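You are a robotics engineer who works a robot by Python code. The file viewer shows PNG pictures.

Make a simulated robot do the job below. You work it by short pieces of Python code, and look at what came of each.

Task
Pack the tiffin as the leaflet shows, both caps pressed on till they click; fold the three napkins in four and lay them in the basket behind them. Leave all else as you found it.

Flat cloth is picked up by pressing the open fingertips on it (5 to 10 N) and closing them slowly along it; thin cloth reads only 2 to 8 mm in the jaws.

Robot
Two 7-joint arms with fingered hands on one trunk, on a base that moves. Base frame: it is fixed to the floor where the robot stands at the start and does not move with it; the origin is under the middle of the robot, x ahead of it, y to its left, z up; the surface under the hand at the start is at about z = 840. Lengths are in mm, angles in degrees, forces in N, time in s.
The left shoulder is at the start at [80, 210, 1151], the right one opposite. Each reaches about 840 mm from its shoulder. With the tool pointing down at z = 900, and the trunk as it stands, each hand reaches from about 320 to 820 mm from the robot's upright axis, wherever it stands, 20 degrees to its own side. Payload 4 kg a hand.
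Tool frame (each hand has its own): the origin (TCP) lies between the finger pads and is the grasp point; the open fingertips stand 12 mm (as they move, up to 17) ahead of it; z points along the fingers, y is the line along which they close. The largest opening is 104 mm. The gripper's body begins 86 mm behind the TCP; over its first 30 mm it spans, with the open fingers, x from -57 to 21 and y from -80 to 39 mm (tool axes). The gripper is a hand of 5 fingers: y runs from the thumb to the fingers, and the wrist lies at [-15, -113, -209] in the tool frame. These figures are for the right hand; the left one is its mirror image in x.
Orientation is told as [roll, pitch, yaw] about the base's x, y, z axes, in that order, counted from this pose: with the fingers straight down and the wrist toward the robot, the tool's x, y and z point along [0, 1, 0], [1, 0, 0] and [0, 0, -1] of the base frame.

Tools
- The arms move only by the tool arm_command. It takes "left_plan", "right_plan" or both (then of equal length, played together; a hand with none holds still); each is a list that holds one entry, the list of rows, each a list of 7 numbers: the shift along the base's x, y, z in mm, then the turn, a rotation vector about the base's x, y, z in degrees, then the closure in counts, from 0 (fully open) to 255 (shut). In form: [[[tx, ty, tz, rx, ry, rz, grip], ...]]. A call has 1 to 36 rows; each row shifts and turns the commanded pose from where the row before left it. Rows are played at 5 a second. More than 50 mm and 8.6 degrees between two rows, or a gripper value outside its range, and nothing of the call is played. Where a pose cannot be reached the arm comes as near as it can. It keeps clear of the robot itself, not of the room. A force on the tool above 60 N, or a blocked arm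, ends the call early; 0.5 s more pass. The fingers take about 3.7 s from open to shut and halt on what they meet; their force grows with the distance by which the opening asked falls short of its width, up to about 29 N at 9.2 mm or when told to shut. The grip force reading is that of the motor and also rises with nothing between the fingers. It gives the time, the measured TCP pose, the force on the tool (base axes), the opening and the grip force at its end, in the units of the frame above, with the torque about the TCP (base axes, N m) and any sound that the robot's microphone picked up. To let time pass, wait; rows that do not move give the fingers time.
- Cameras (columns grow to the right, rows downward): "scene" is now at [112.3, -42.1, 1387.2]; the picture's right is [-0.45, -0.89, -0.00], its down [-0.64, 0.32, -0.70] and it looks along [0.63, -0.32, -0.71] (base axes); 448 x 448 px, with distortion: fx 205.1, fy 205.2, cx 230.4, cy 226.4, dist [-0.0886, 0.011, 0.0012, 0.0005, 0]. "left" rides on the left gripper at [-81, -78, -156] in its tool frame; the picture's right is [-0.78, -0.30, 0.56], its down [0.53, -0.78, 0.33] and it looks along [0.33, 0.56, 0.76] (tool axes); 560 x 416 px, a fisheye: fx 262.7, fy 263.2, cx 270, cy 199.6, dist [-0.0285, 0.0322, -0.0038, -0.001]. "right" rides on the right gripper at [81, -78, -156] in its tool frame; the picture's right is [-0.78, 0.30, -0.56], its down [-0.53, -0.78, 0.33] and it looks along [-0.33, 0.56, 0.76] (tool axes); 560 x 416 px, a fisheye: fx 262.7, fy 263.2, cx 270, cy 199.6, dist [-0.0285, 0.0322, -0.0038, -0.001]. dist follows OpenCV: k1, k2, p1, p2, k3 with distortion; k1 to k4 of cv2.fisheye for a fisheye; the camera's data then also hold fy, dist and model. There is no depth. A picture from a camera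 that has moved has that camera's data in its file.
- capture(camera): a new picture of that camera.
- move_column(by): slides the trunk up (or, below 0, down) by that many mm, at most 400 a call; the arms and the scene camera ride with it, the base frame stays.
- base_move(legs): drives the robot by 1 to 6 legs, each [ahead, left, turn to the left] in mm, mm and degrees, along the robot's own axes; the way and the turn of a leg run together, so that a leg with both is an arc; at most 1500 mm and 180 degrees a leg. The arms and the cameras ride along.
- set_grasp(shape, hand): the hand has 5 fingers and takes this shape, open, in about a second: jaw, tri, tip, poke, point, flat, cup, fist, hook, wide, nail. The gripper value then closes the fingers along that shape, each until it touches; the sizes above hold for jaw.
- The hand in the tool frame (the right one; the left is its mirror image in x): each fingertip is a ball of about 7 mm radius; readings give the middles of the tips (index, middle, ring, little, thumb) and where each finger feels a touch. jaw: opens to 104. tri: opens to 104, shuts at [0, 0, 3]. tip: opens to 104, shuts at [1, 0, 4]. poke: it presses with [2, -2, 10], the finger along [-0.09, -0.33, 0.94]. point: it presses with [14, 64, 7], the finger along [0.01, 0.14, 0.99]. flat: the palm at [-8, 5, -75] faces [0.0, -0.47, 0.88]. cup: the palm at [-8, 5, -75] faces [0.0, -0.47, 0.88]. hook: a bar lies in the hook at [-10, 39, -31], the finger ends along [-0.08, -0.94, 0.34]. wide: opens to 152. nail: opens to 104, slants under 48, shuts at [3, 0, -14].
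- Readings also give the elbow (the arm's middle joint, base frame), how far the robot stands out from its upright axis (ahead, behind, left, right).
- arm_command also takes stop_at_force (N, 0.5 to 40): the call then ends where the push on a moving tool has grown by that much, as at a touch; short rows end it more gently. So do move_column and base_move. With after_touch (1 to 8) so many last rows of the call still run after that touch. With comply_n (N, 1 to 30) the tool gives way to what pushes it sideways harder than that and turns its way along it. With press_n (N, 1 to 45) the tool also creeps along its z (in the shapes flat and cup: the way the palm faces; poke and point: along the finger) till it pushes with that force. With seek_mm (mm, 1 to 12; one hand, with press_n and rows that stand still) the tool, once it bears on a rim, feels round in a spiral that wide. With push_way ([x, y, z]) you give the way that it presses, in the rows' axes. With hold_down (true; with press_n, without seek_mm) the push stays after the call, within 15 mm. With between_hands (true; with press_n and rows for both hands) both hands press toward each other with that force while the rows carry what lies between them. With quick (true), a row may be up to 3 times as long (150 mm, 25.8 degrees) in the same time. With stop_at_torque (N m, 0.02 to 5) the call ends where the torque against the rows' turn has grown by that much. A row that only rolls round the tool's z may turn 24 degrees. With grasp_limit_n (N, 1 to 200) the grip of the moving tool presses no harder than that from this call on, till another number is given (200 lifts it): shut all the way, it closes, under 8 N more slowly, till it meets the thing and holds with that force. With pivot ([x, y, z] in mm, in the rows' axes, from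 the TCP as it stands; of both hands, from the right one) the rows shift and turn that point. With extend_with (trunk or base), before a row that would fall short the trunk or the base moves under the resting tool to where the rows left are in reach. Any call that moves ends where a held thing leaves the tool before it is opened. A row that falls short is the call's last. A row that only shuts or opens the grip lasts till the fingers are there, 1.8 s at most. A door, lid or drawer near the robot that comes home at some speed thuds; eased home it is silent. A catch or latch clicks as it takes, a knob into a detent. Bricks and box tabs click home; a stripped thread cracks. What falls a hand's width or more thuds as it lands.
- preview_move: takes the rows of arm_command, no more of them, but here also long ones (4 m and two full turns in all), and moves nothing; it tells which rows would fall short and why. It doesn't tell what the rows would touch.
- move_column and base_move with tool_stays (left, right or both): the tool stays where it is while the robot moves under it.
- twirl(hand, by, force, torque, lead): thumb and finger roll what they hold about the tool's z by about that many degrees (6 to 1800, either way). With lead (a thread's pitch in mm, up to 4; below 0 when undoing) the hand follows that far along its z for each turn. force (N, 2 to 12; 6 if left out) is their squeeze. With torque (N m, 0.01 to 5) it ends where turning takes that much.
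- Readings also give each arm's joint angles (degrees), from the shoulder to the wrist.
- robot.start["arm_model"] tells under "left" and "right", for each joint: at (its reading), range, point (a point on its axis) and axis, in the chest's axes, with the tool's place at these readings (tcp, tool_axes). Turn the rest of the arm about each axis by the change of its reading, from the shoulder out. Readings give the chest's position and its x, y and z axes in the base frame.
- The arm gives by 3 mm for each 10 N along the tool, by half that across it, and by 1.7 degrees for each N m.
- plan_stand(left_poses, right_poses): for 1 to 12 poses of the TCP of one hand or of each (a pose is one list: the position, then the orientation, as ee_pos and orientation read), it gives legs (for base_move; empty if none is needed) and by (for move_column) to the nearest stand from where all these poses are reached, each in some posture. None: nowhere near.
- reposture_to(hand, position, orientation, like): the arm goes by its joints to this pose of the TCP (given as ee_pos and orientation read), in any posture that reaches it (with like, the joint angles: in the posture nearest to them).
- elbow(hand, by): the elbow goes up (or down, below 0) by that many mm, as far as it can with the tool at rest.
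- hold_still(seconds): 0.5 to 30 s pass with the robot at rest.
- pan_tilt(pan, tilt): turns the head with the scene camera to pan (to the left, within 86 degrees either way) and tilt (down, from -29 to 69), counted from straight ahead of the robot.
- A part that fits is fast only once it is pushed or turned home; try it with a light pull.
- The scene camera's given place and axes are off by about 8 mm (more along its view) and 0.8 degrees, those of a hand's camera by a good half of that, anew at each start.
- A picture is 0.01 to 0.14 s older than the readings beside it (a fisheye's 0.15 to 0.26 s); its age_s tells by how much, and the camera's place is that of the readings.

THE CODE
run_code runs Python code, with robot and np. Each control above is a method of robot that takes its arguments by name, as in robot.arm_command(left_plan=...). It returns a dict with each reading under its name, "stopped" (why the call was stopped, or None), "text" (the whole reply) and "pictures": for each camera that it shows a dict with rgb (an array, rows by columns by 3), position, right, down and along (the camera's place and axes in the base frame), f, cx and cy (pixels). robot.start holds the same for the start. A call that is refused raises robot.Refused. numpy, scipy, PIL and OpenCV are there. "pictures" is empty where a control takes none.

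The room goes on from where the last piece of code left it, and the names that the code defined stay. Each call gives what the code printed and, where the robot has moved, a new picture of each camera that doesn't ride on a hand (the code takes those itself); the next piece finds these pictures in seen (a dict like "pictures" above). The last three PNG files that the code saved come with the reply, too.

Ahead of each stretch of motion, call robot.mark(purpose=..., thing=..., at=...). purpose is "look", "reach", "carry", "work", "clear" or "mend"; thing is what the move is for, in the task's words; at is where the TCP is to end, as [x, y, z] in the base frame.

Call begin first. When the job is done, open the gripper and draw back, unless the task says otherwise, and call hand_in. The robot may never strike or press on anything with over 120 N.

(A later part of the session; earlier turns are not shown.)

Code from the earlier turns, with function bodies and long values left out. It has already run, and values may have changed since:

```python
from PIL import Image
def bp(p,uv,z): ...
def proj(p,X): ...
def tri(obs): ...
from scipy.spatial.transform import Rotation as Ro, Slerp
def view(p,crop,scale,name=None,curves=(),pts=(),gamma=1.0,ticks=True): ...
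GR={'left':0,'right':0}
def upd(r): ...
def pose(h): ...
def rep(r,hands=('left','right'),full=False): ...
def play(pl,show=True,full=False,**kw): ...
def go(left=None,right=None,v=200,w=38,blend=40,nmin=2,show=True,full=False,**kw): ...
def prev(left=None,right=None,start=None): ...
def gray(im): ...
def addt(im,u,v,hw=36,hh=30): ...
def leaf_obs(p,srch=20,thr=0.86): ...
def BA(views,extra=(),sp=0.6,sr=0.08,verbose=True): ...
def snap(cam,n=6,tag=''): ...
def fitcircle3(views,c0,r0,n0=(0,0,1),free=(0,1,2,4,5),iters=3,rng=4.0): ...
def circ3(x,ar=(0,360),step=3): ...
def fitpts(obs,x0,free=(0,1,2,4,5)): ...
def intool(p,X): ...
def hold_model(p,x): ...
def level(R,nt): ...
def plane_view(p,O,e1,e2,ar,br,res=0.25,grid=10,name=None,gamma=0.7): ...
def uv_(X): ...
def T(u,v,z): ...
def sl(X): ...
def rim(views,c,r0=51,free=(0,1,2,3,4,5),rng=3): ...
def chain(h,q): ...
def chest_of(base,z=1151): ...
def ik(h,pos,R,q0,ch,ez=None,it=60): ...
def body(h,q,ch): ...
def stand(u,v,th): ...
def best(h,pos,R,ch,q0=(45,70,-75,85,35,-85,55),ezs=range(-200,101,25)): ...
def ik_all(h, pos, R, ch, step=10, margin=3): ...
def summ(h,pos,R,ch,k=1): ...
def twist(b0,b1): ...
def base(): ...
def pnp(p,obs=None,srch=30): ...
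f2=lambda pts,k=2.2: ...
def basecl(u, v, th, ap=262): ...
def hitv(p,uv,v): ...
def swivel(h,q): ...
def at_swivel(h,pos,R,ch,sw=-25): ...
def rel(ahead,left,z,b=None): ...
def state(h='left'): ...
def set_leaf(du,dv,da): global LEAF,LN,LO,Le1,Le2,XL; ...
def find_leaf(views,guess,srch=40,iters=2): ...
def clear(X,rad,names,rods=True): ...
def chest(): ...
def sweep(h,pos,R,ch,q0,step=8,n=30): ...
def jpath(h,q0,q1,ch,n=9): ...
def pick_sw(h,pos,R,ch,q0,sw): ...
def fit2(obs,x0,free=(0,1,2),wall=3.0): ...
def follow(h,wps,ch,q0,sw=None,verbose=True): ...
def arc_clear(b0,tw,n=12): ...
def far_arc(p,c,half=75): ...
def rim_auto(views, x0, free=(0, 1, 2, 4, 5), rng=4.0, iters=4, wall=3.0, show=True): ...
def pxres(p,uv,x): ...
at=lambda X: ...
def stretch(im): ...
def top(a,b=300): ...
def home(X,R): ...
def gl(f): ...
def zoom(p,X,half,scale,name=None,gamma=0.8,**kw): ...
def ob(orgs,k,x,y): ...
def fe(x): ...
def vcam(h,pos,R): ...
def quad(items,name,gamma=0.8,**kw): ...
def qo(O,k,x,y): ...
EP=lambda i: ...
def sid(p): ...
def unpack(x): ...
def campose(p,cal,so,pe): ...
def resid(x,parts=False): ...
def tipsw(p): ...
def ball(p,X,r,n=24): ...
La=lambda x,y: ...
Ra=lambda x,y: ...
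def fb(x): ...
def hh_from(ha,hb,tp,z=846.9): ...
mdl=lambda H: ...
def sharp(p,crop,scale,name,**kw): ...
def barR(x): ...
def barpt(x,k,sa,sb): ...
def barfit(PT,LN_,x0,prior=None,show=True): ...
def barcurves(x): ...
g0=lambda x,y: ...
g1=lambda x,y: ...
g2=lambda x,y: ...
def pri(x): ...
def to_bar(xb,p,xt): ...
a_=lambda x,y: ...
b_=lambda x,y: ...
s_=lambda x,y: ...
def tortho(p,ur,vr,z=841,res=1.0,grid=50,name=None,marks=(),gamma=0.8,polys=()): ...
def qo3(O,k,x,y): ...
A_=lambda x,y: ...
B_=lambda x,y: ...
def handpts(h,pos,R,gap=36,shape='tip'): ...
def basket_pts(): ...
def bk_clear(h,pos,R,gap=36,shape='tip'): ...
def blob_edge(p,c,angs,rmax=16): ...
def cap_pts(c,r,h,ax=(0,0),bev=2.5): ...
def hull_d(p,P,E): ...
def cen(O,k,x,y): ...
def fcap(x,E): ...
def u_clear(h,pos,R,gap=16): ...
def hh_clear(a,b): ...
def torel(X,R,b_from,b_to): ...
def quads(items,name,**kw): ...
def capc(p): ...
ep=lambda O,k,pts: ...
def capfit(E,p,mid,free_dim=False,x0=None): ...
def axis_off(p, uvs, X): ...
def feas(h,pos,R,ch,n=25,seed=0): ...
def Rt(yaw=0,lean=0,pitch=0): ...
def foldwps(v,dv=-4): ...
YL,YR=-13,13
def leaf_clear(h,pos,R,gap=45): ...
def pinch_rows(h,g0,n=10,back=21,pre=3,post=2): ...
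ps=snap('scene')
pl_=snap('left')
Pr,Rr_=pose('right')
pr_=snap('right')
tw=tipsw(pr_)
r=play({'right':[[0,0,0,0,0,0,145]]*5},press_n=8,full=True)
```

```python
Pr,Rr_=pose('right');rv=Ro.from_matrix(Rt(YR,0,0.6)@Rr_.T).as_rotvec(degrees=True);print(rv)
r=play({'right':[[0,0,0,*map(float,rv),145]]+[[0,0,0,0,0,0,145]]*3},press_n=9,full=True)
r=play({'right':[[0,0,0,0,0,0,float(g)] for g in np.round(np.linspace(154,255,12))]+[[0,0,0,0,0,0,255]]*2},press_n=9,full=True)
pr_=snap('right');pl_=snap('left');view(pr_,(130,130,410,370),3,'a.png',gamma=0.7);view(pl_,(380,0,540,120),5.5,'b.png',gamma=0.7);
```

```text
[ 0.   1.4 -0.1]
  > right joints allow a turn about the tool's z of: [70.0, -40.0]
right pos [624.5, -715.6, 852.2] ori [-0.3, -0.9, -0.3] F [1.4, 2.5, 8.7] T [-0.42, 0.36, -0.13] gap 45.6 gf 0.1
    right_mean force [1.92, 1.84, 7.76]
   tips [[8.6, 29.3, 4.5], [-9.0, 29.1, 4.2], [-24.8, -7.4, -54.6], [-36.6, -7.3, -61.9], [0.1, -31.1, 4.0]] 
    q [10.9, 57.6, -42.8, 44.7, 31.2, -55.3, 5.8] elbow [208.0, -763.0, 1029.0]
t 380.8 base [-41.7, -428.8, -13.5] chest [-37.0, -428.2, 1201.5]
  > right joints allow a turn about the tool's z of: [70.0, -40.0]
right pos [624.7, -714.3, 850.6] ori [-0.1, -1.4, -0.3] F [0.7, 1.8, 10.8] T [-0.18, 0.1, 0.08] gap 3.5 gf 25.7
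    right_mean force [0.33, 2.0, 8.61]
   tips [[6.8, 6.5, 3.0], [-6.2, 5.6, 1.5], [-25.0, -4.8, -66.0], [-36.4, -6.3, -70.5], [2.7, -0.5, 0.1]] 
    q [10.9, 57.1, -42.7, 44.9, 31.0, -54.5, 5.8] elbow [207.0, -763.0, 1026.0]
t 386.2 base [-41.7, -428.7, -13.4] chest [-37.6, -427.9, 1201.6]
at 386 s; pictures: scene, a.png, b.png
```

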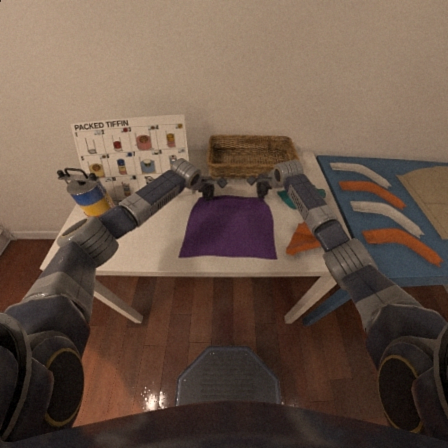

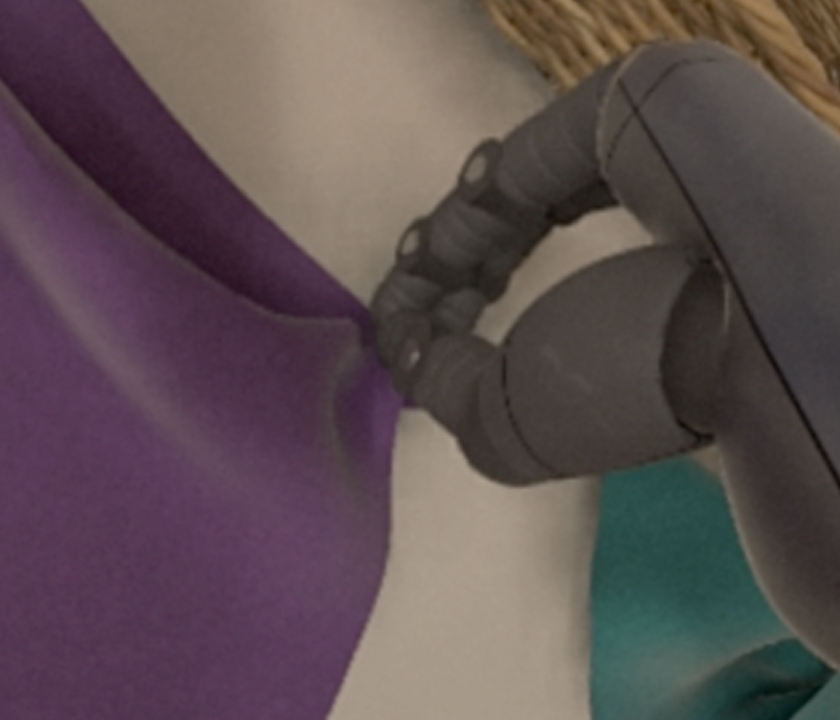

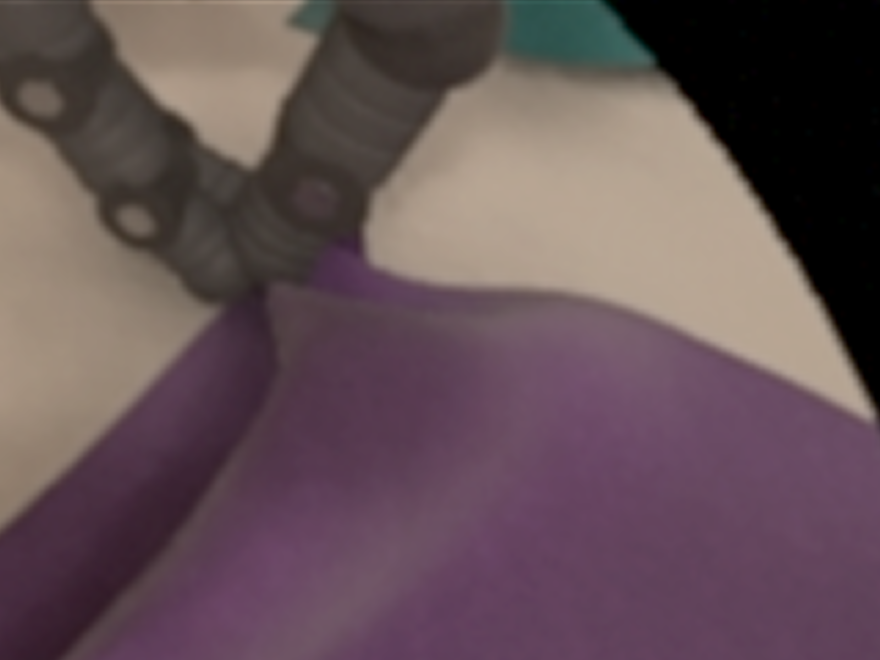

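```python
Ul,Ur=uv_(pose('left')[0]),uv_(pose('right')[0]);print(Ul,Ur)
robot.mark(purpose='work',thing='fold the purple napkin in half',at=[float(v) for v in T(90,765,872)])
r=go(left=[(T(Ul[0]-3,Ul[1],870),Rt(YL,0,1),255),(T(Ul[0]-22,Ul[1],905),Rt(YL,0,7),255)],right=[(T(Ur[0]-8,Ur[1],870),Rt(YR,0,1),255),(T(Ur[0]-38,Ur[1],905),Rt(YR,0,7),255)],v=50,blend=10,full=True)
pr_=snap('right');pl_=snap('left');ps=snap('scene')
view(pr_,(0,0,460,416),1.9,'a.png',gamma=0.7);view(pl_,(100,0,560,416),1.9,'b.png',gamma=0.7);tortho(ps,(0,560),(380,900),z=842,res=0.65,name='c.png');
```

```text
[306.7 546.3 852.4] [333.7 761.6 850.6]
STOPPED: stopped in row 7 (right hand): the held thing left the tool; the commanded pose is now the measured one
  > left joints allow a turn about the tool's z of: [70.0, -90.0]
  > right joints allow a turn about the tool's z of: [90.0, -70.0]
  > stopped in row 7 (right hand): the held thing left the tool; the commanded pose is now the measured one
left pos [634.1, -495.8, 889.8] ori [0.1, -4.5, -26.6] F [0.2, 1.7, -0.9] T [-0.24, 0.04, 0.0] gap 1.5 gf 25.2
   tips [[-9.7, 8.6, 4.4], [12.1, 2.6, 1.3], [24.8, -3.9, -65.3], [37.5, -5.6, -71.2], [-0.4, 3.9, -0.8]] 
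    q [22.6, 65.0, -74.6, 64.9, 40.8, -55.0, 30.9] elbow [349.0, -179.0, 1070.0]
right pos [597.0, -710.1, 884.6] ori [0.0, -3.9, -0.8] F [1.7, 1.1, 0.1] T [-0.04, 0.35, 0.05] gap 0.0 gf 25.5
   tips [[6.4, 9.4, 4.3], [-9.4, -5.8, -3.7], [-25.0, -4.8, -66.0], [-36.4, -6.3, -70.5], [1.5, 2.8, -0.3]] 
    q [16.4, 52.3, -43.2, 61.5, 26.9, -61.9, 10.1] elbow [181.0, -776.0, 1007.0]
t 387.8 base [-41.7, -428.8, -13.5] chest [-36.5, -428.4, 1201.5]
at 388 s; pictures: scene, a.png, b.png, c.png
```

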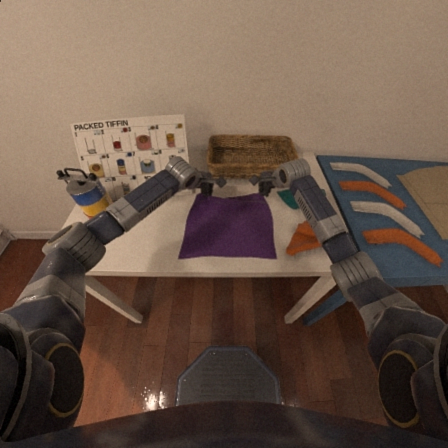

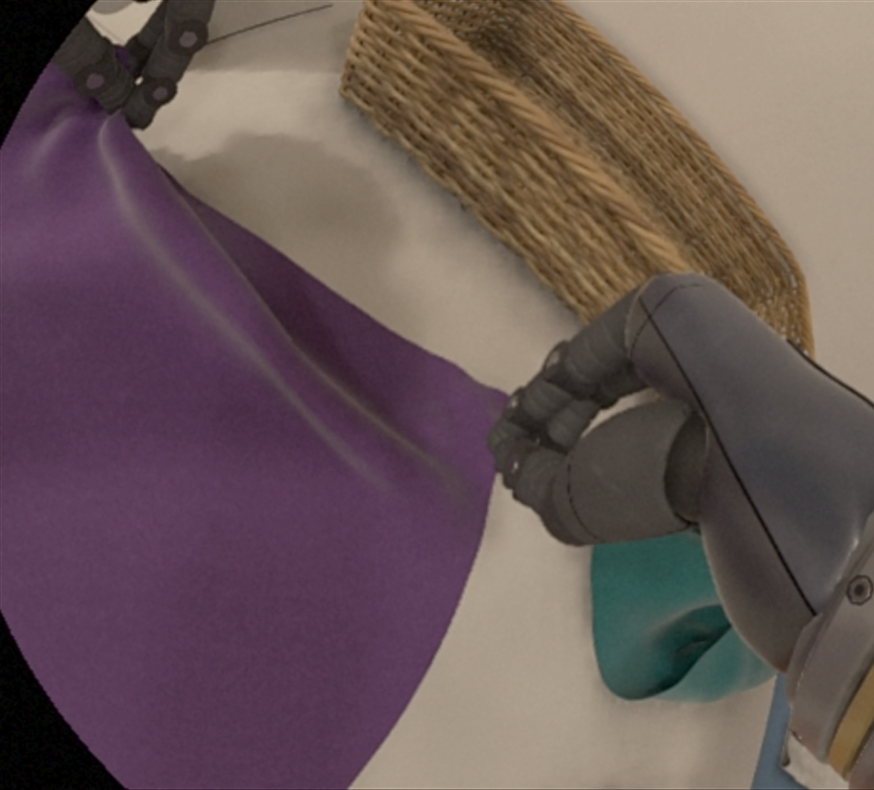

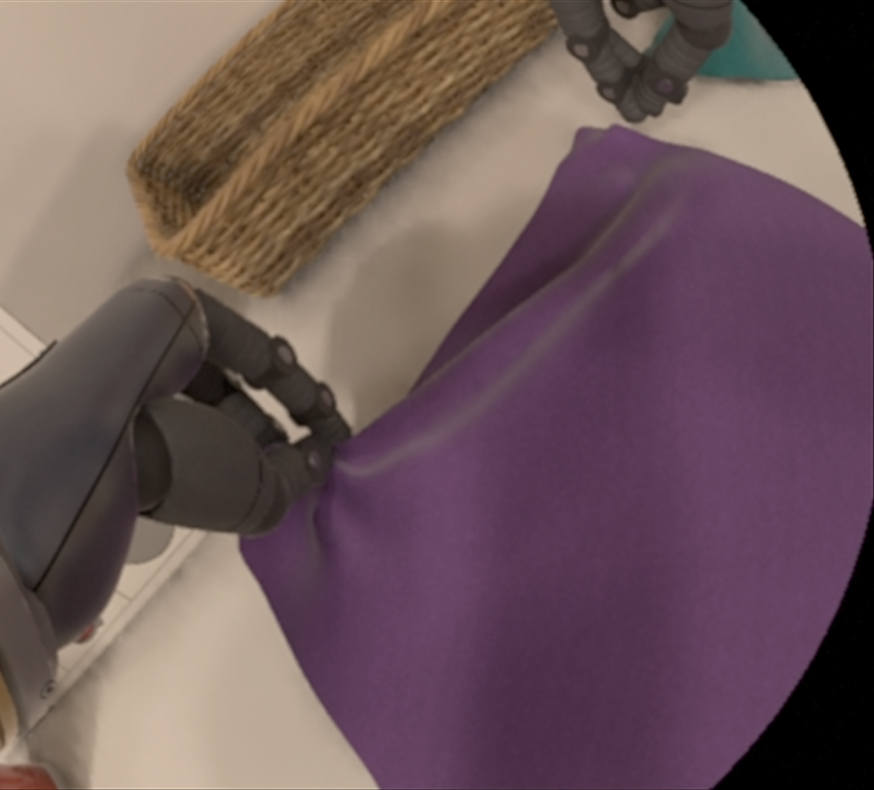

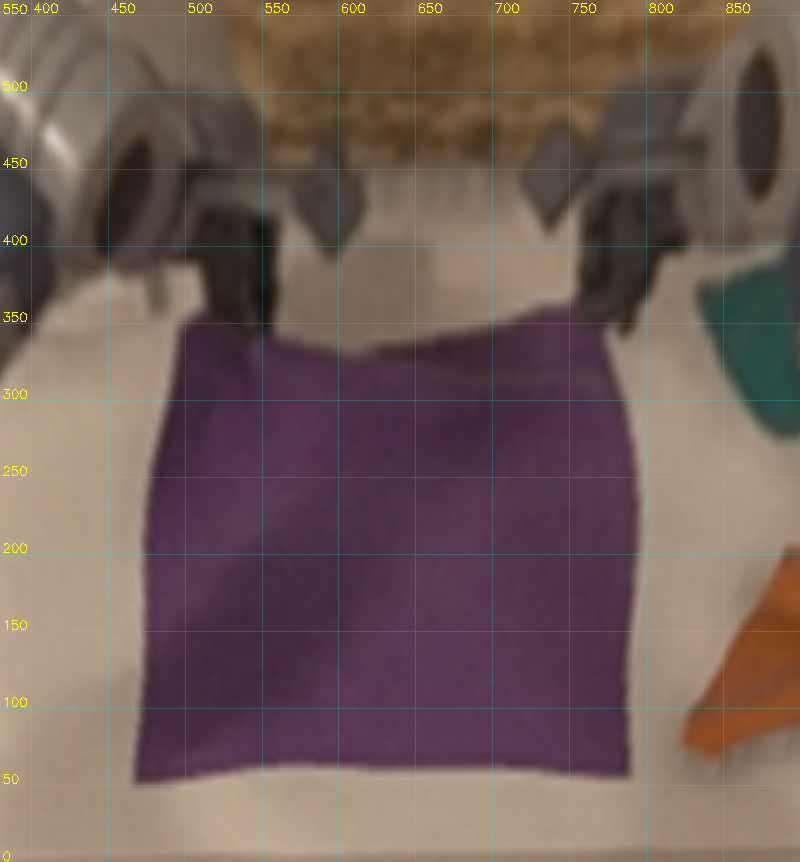

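```python
A=tortho(pr_,(220,400),(620,830),z=843,res=0.47,grid=25);B=tortho(pl_,(220,400),(620,830),z=843,res=0.47,grid=25)
Image.fromarray(np.vstack([A,B])).save('a.png')
Lc=lambda x,y:(pl_,(100+x/1.9,y/1.9));Rc=lambda x,y:(pr_,(x/1.9,y/1.9))
print('corner',uv_(tri([Lc(617,126),Rc(508,396)])[0]),uv_(bp(*Lc(617,126),845)),uv_(bp(*Lc(580,129),845)))
print(uv_(pose('left')[0]),uv_(pose('right')[0]))
```

```text
corner [323.4 747.9 882.4] [345.1 776.  845. ] [363.1 762.8 845. ]
[292.2 546.9 889.8] [305.8 763.9 884.6]
at 388 s; pictures: a.png
```

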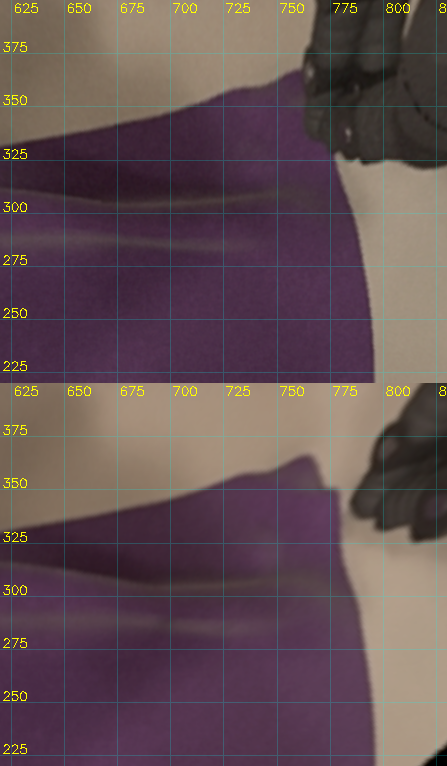

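```python
robot.mark(purpose='mend',thing='pinch the purple napkin\'s far right corner with a deeper bite',at=[float(v) for v in T(315,752,851)])
r=go(right=[(T(315,753,872),Rt(YR,0,0.3),125),(T(315,753,853.5),Rt(YR,0,0.3),116)],v=60,blend=5,show=False)
r=play({'right':[[0,0,0,0,0,0,116]]*5},press_n=9,full=True)
pr_=snap('right');tw=tipsw(pr_);view(pr_,(130,130,410,370),3,'a.png',gamma=0.7)
r=play({'right':[[0,0,0,0,0,0,float(g)] for g in np.round(np.linspace(127,255,13))]+[[0,0,0,0,0,0,255]]*1},press_n=9,grasp_limit_n=14,full=True)
pr_=snap('right');pl_=snap('left');view(pr_,(130,130,410,370),3,'b.png',gamma=0.7);view(pl_,(360,20,520,140),5.5,'c.png',gamma=0.7);
```

```text
> right joints allow a turn about the tool's z of: [70.0, -50.0]
right pos [609.4, -700.9, 851.9] ori [0.0, -0.4, -0.3] F [-1.5, 2.6, 9.2] T [-0.44, 0.28, 0.02] gap 56.3 gf 0.1
    right_mean force [-0.64, 2.34, 6.94]
   tips [[9.2, 35.4, 3.8], [-9.6, 34.8, 4.3], [-25.1, -6.7, -55.5], [-35.9, -8.1, -61.0], [-0.3, -37.2, 2.9]] 
    q [11.6, 54.6, -42.6, 50.7, 28.5, -58.4, 8.4] elbow [198.0, -762.0, 1016.0]
t 392.1 base [-41.7, -428.7, -13.5] chest [-37.0, -428.0, 1201.5]
  > right joints allow a turn about the tool's z of: [70.0, -50.0]
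right pos [610.9, -701.2, 850.8] ori [0.1, -1.1, -0.2] F [1.9, 2.9, 10.3] T [-0.23, 0.08, -0.18] gap 10.5 gf 14.0
    right_mean force [0.64, 1.49, 8.19]
   tips [[8.5, 10.4, 3.0], [-9.2, 9.7, 1.9], [-25.5, -3.5, -66.4], [-37.1, -5.0, -71.5], [0.9, -2.0, -0.5]] 
    q [11.7, 54.2, -42.5, 50.8, 28.4, -57.4, 8.3] elbow [197.0, -762.0, 1014.0]
t 396.6 base [-41.7, -428.7, -13.5] chest [-37.1, -428.0, 1201.5]
at 397 s; pictures: scene, a.png, b.png, c.png
```

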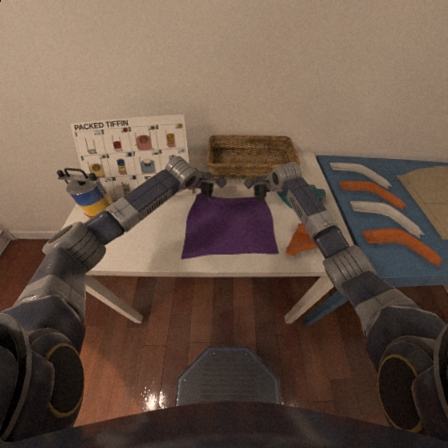

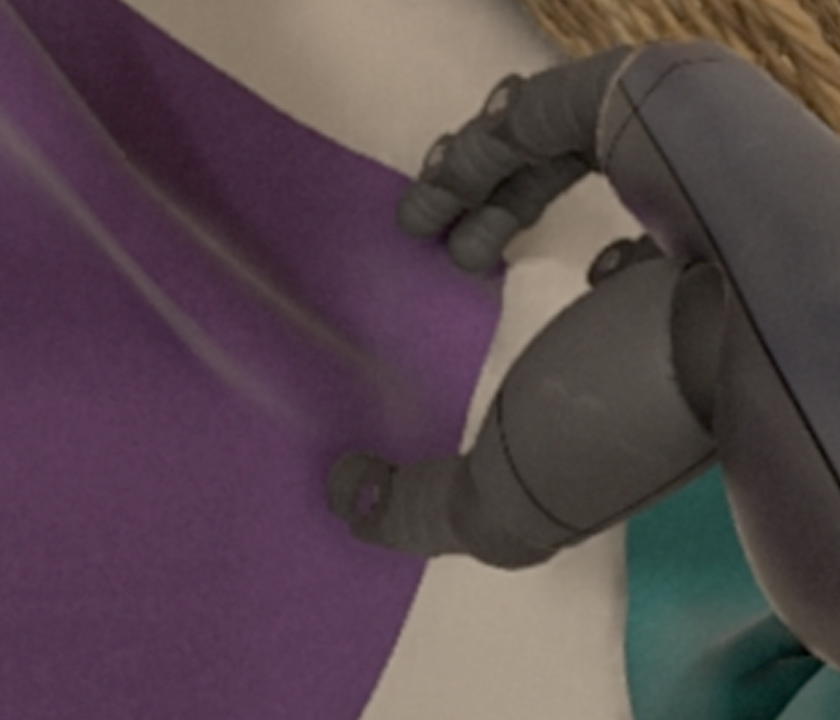

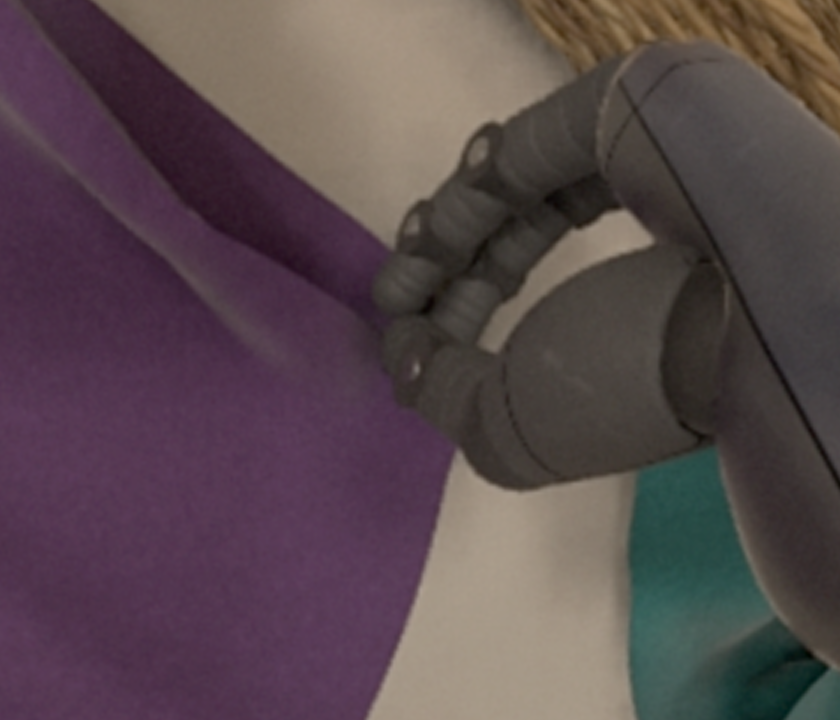

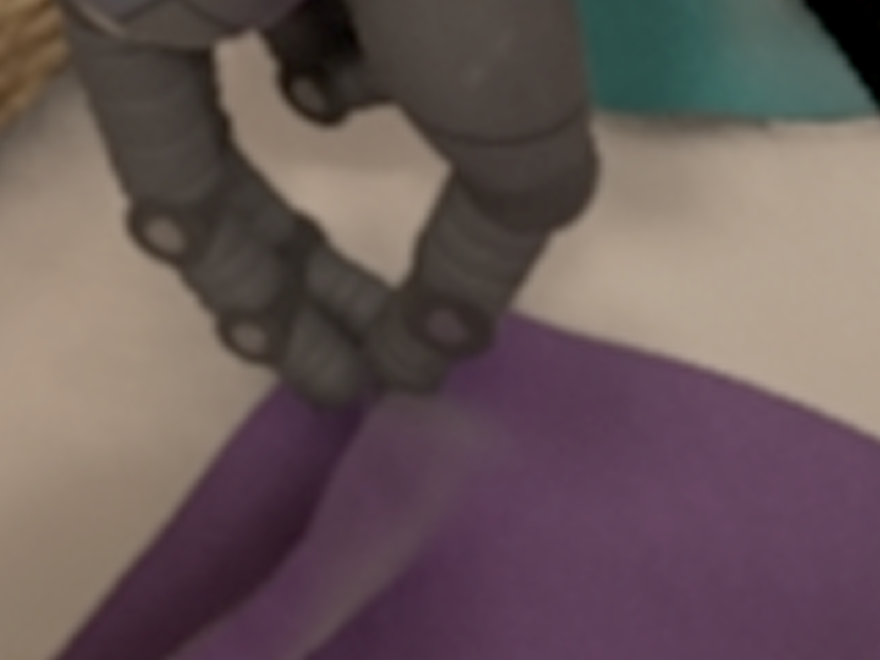

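```python
ps=snap('scene');pr_=snap('right');pl_=snap('left')
print(GR,uv_(pose('left')[0]),uv_(pose('right')[0]))
tortho(ps,(0,480),(380,900),z=842,res=0.6,name='a.png',marks=[uv_(pose('right')[0]),uv_(pose('left')[0])])
A=tortho(pr_,(220,400),(620,830),z=843,res=0.47,grid=25);B=tortho(pl_,(220,400),(620,830),z=843,res=0.47,grid=25)
Image.fromarray(np.hstack([A,B])).save('b.png')
c=proj(pr_,pose('left')[0]);view(pr_,(c[0]-50,max(c[1]-45,0),c[0]+50,max(c[1]-45,0)+90),8,'c.png',gamma=0.7);
```

```text
{'left': 255.0, 'right': 255} [291.9 546.5 889.7] [317.2 752.1 850.8]
at 397 s; pictures: a.png, b.png, c.png
```

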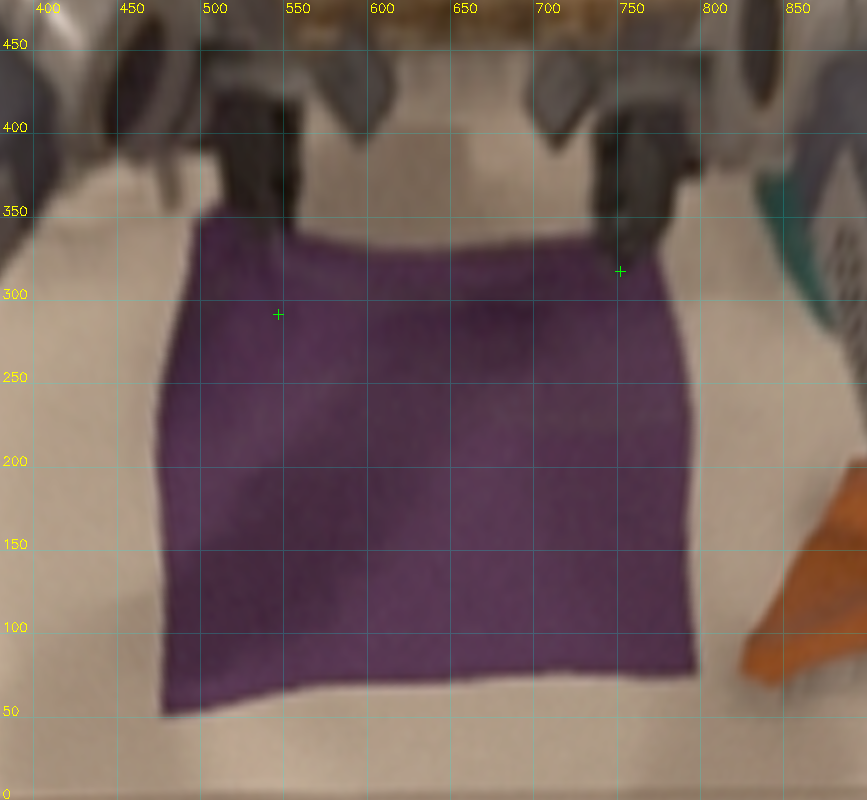

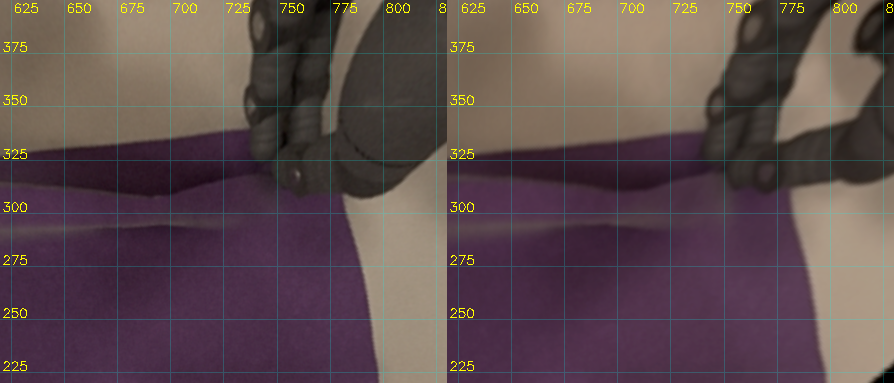

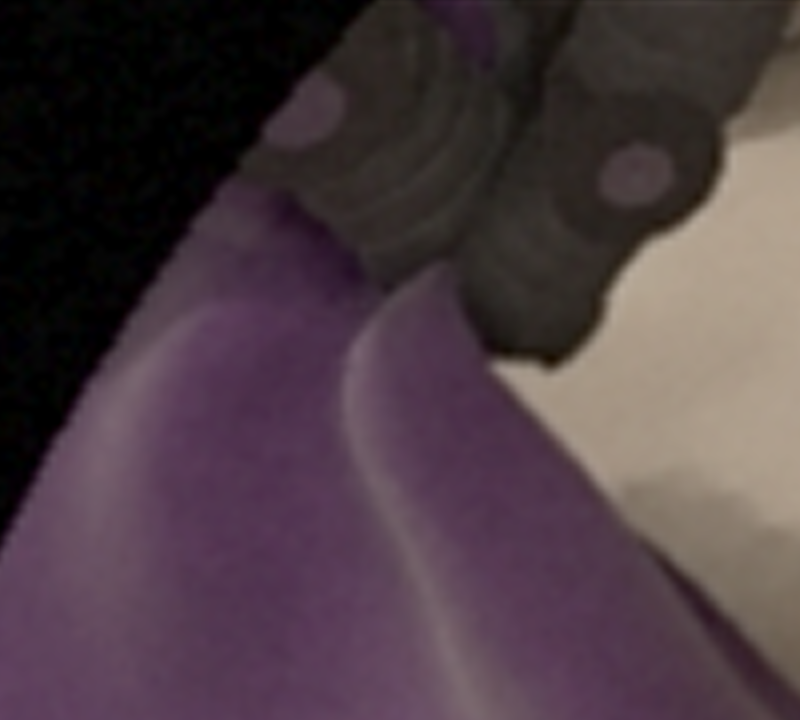

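```python
robot.mark(purpose='work',thing='fold the purple napkin in half',at=[float(v) for v in T(100,760,872)])
r=go(right=[(T(316,752,866),Rt(YR,0,1),255),(T(300,754,890),Rt(YR,0,4.5),255)],v=30,blend=8,full=True)
ps=snap('scene');pr_=snap('right');pl_=snap('left')
view(pr_,(100,100,410,370),2.8,'b.png',gamma=0.7);view(pl_,(340,0,540,150),4.4,'c.png',gamma=0.7);tortho(ps,(0,480),(380,900),z=842,res=0.6,name='a.png');
```

```text
> right joints allow a turn about the tool's z of: [90.0, -70.0]
right pos [591.7, -699.4, 882.6] ori [-0.1, -3.4, -0.9] F [0.3, 2.6, 0.1] T [-0.34, 0.02, -0.04] gap 5.5 gf 14.1
   tips [[8.0, 6.5, 1.9], [-9.2, 7.5, 2.4], [-25.5, -3.5, -66.4], [-37.1, -5.0, -71.5], [0.9, 0.1, -0.3]] 
    q [15.5, 51.1, -42.6, 63.2, 25.1, -63.3, 11.4] elbow [180.0, -770.0, 1002.0]
t 398.8 base [-41.7, -428.8, -13.5] chest [-36.1, -428.5, 1201.5]
at 403 s; pictures: scene, b.png, c.png, a.png
```

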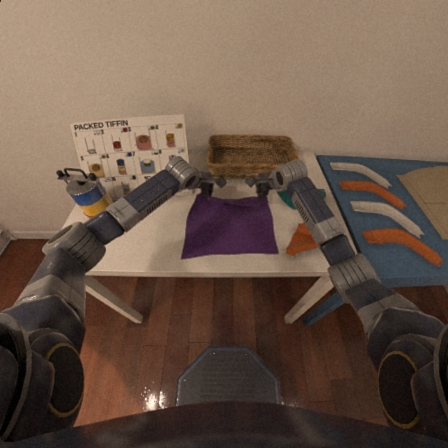

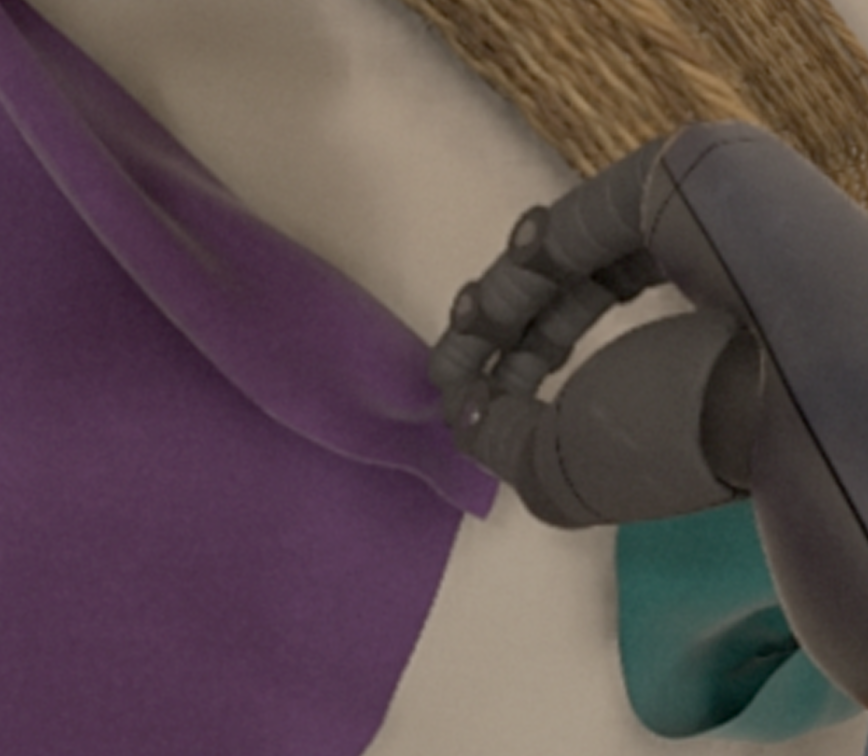

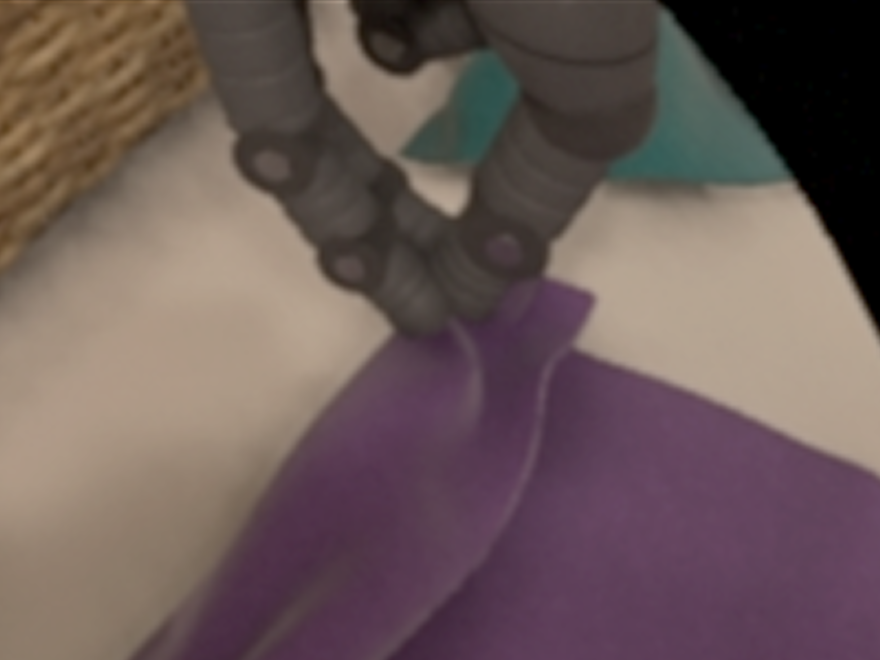

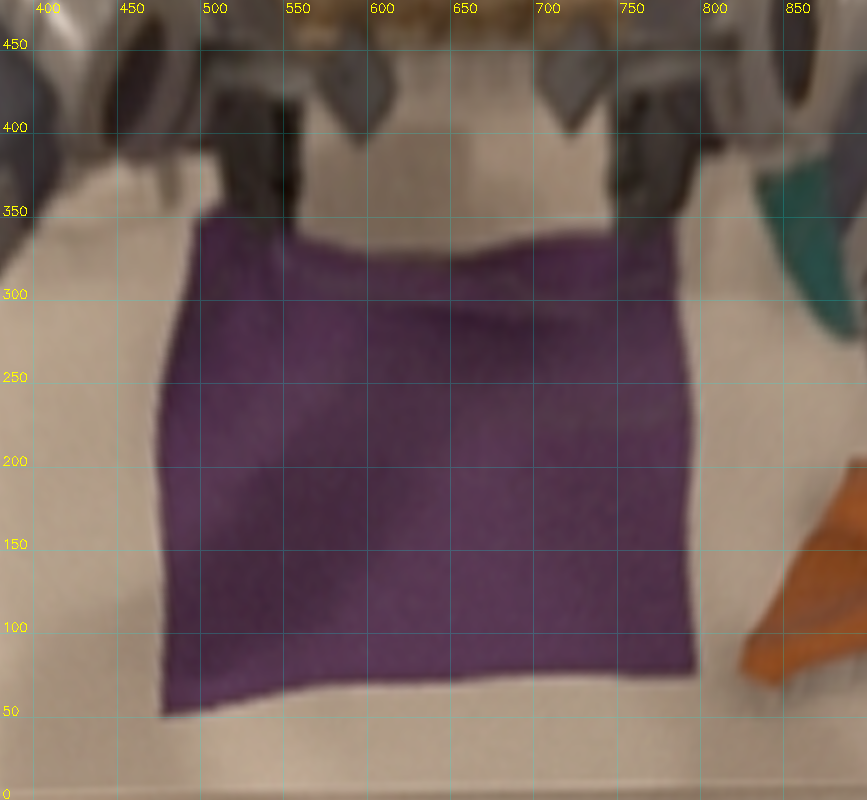

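```python
wl=[(T(262,546,925),Rt(YL,0,12),255),(T(215,547,950),Rt(YL,0,20),255),(T(150,548,918),Rt(YL,0,30),255),(T(108,549,880),Rt(YL,0,35),255)]
wr=[(T(268,758,930),Rt(YR,0,12),255),(T(216,764,960),Rt(YR,0,20),255),(T(145,768,924),Rt(YR,0,30),255),(T(98,770,882),Rt(YR,0,35),255)]
print(hh_clear(wl[-1][:2],wr[-1][:2]));prev(left=wl,right=wr)
r=go(left=wl,right=wr,v=75,w=20,blend=35,full=True)
ps=snap('scene');pr_=snap('right');pl_=snap('left')
view(pr_,(0,0,460,416),1.9,'a.png',gamma=0.7);view(pl_,(100,0,560,416),1.9,'b.png',gamma=0.7);tortho(ps,(-60,400),(380,900),z=842,res=0.6,name='c.png');
```

```text
74
every row is in reach
left fingertips at the last pose, as now bent (base frame): [[458.0, -467.0, 881.0], [462.0, -444.0, 880.0], [429.0, -414.0, 931.0], [430.0, -401.0, 934.0], [456.0, -457.0, 882.0]]
right fingertips at the last pose, as now bent (base frame): [[400.0, -660.0, 885.0], [402.0, -677.0, 884.0], [352.0, -693.0, 934.0], [348.0, -705.0, 937.0], [393.0, -667.0, 882.0]]
  > left joints allow a turn about the tool's z of: [120.0, -150.0]
  > right joints allow a turn about the tool's z of: [0.0, -300.0]
left pos [454.0, -454.7, 880.3] ori [-0.2, -35.0, -26.3] F [0.4, 3.4, 2.8] T [0.13, 0.44, -0.35] gap 0.0 gf 25.3
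   tips [[-8.4, 3.6, 3.3], [10.2, -6.5, -2.7], [24.8, -3.9, -65.3], [37.5, -5.6, -71.2], [-0.6, 12.7, -4.9]] 
    q [83.1, 30.2, -123.8, 112.4, -30.4, -39.5, 59.5] elbow [126.0, -85.0, 948.0]
right pos [393.5, -667.5, 882.7] ori [-0.2, -35.3, 0.0] F [0.5, 2.6, 1.8] T [-0.23, 0.3, -0.08] gap 5.2 gf 14.4
   tips [[8.0, 6.5, 1.9], [-9.2, 7.5, 2.4], [-25.5, -3.5, -66.4], [-37.1, -5.0, -71.5], [0.9, 0.1, -0.3]] 
    q [40.7, -20.2, -33.7, 115.4, 30.5, -34.7, -43.8] elbow [-89.0, -561.0, 926.0]
t 407.2 base [-41.7, -428.8, -13.5] chest [-38.4, -427.5, 1201.5]
at 407 s; pictures: scene, a.png, b.png, c.png
```

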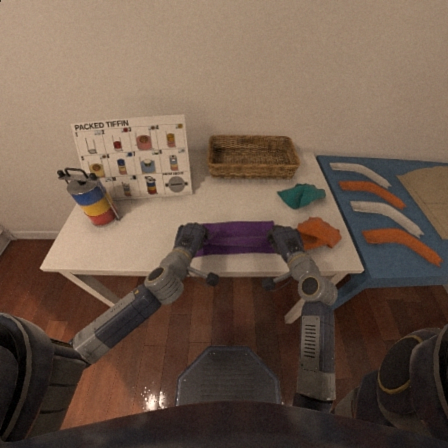

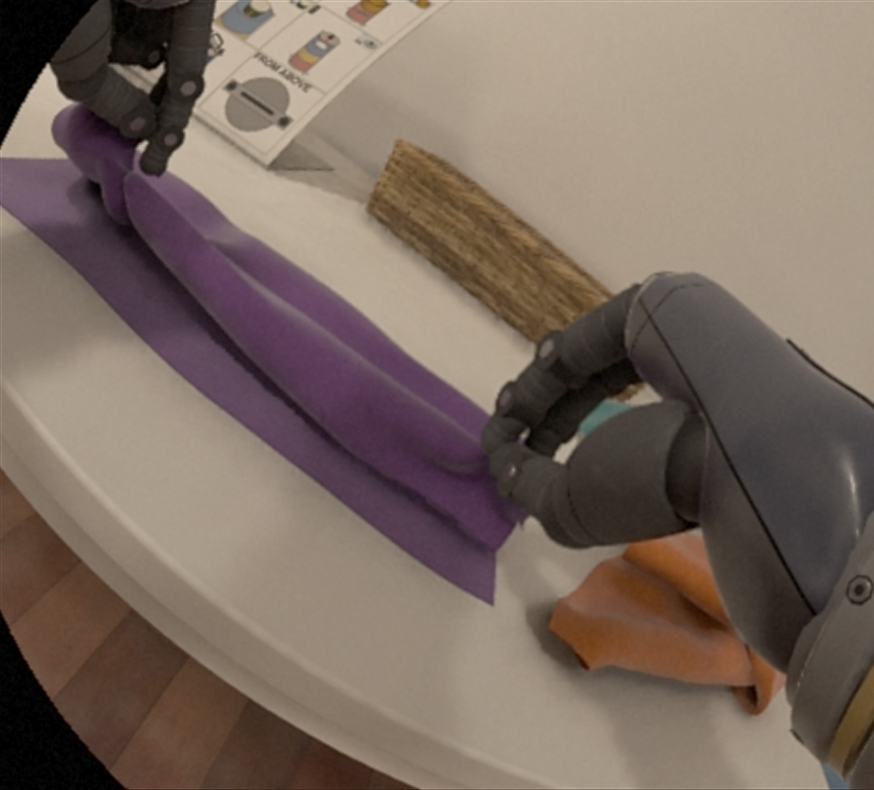

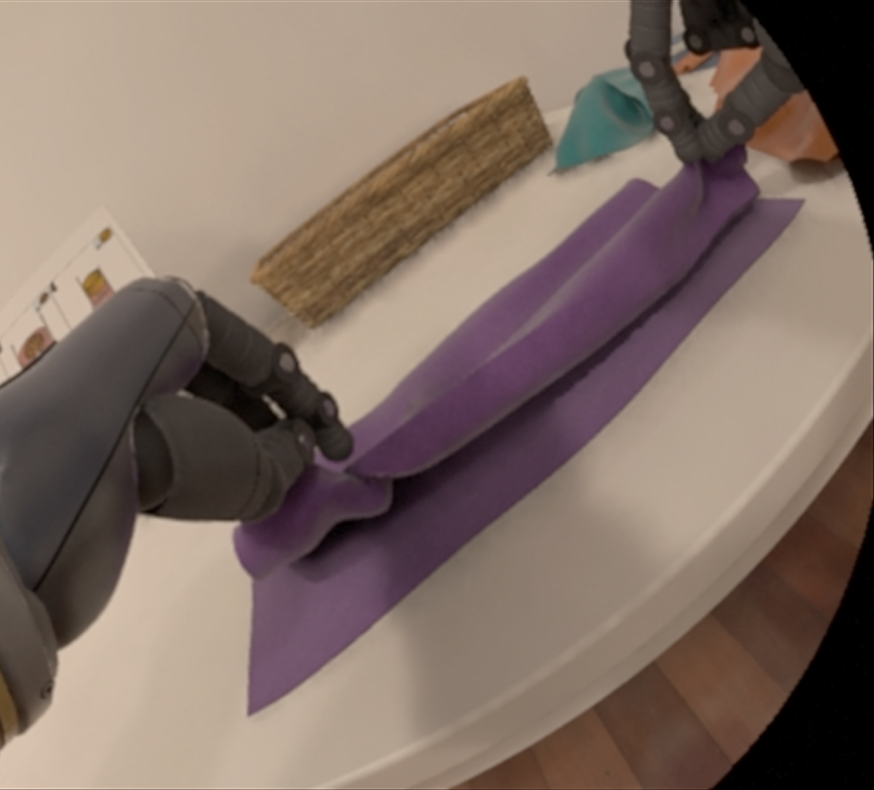

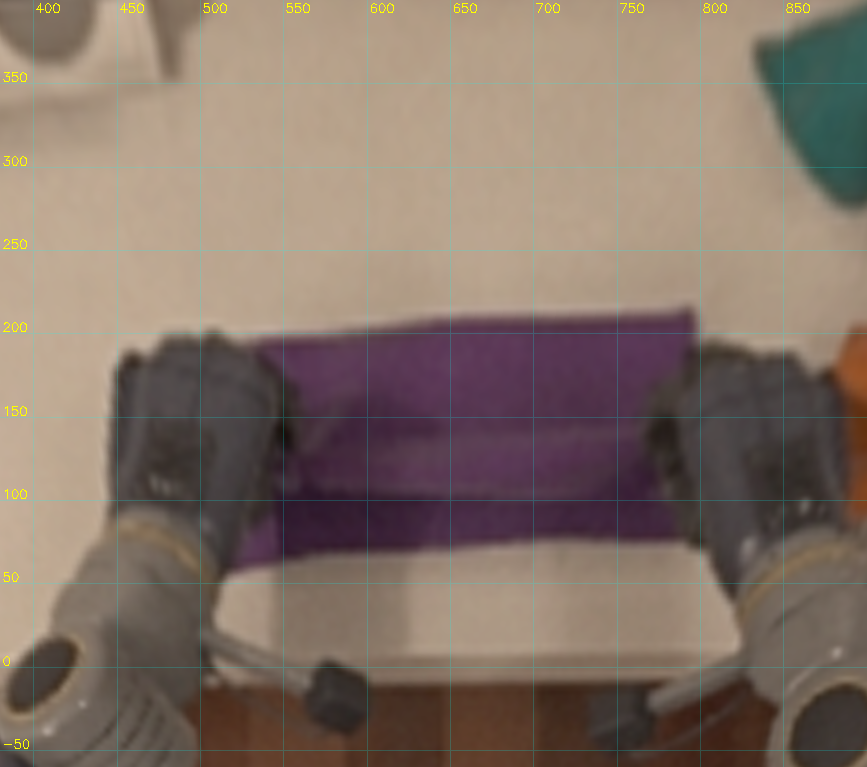

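```python
tw=tipsw(pl_)
view(pl_,(200,180,340,310),6.3,'a.png',gamma=0.6,curves=[ball(pl_,tw[k],6) for k in (0,1,4)])
view(pr_,(10,20,140,140),6.8,'b.png',gamma=0.6,curves=[ball(pr_,tw[k],6) for k in (0,1,4)])
Lc=lambda x,y:(pl_,(100+x/1.9,y/1.9));Rc=lambda x,y:(pr_,(x/1.9,y/1.9))
X,e=tri([Lc(348,470),Rc(137,173)]);print(uv_(X),e,[uv_(t) for t in tw[[0,1,4]]])
```

```text
[104.2 556.6 872.4] [array([-1.1, -1.5]), array([-1.1,  1.2])] [array([110.3, 557.9, 879.7]), array([103.1, 537.2, 878.8]), array([114.7, 550.9, 891.6])]
at 407 s; pictures: a.png, b.png
```

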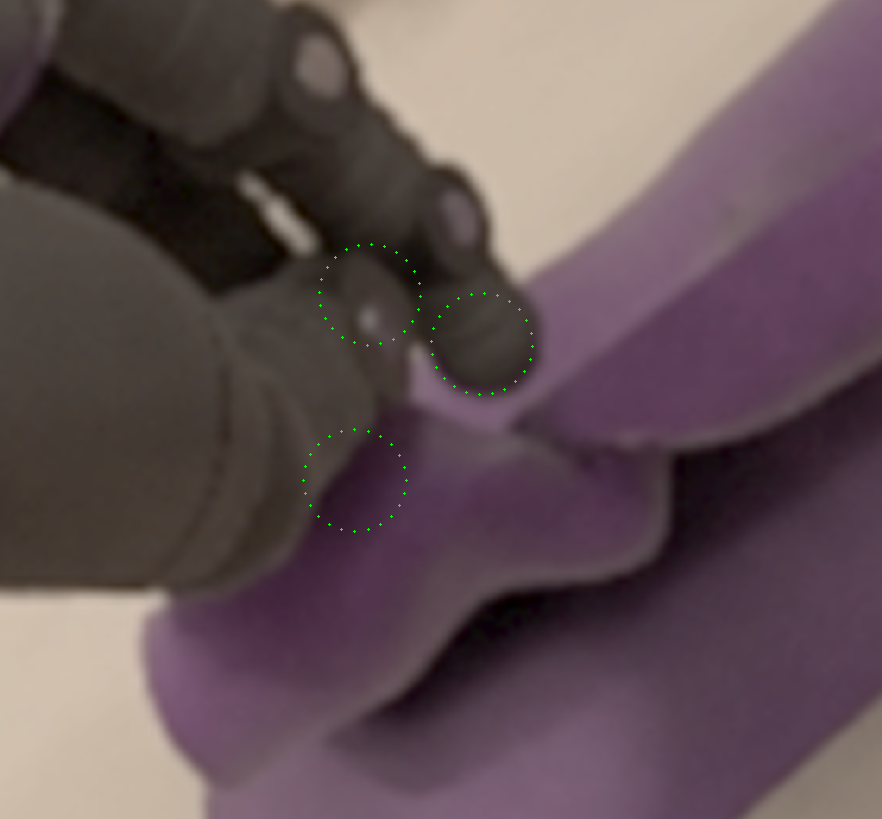

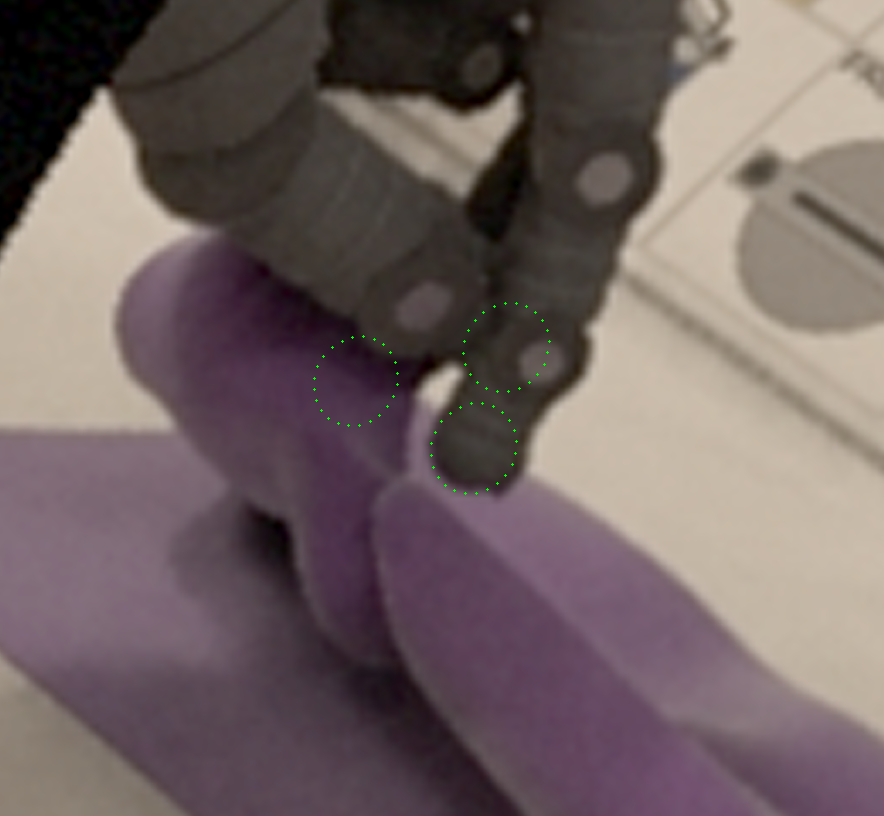

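```python
robot.mark(purpose='mend',thing='lift the purple napkin to lay it folded without a turned-back hem',at=[float(v) for v in T(290,770,1150)])
wl=[(T(150,548,925),Rt(YL,0,30),255),(T(200,548,995),Rt(YL,0,20),255)]
wr=[(T(145,770,928),Rt(YR,0,30),255),(T(200,770,1005),Rt(YR,0,20),255)]
r=go(left=wl,right=wr,v=70,w=20,blend=30,full=True)
ps=snap('scene');pr_=snap('right');pl_=snap('left')
view(pr_,(0,0,460,416),1.9,'a.png',gamma=0.7);view(pl_,(100,0,560,416),1.9,'b.png',gamma=0.7);view(ps,(150,150,330,300),5,'c.png',gamma=0.7);
```

```text
> left joints allow a turn about the tool's z of: [200.0, -70.0]
  > right joints allow a turn about the tool's z of: [200.0, -200.0]
left pos [545.0, -476.1, 994.5] ori [-0.1, -20.2, -26.6] F [-0.5, 2.0, 0.2] T [-0.27, 0.12, -0.17] gap 0.0 gf 24.7
   tips [[-8.4, 3.6, 3.3], [10.2, -6.5, -2.7], [24.8, -3.9, -65.3], [37.5, -5.6, -71.2], [-0.6, 12.7, -4.9]] 
    q [38.1, 56.8, -73.2, 104.1, 22.2, -67.2, 42.0] elbow [303.0, -120.0, 1033.0]
right pos [492.4, -692.0, 1004.8] ori [0.2, -20.0, -0.8] F [0.1, 2.5, -0.4] T [-0.32, 0.03, -0.08] gap 5.2 gf 13.0
   tips [[8.0, 6.5, 1.9], [-9.2, 7.5, 2.4], [-25.5, -3.5, -66.4], [-37.1, -5.0, -71.5], [1.8, 1.0, -0.1]] 
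    q [31.7, 38.9, -45.9, 106.2, 19.2, -74.6, 15.4] elbow [105.0, -786.0, 960.0]
t 410.7 base [-41.7, -428.8, -13.5] chest [-36.9, -428.3, 1202.1]
at 411 s; pictures: scene, a.png, b.png, c.png
```

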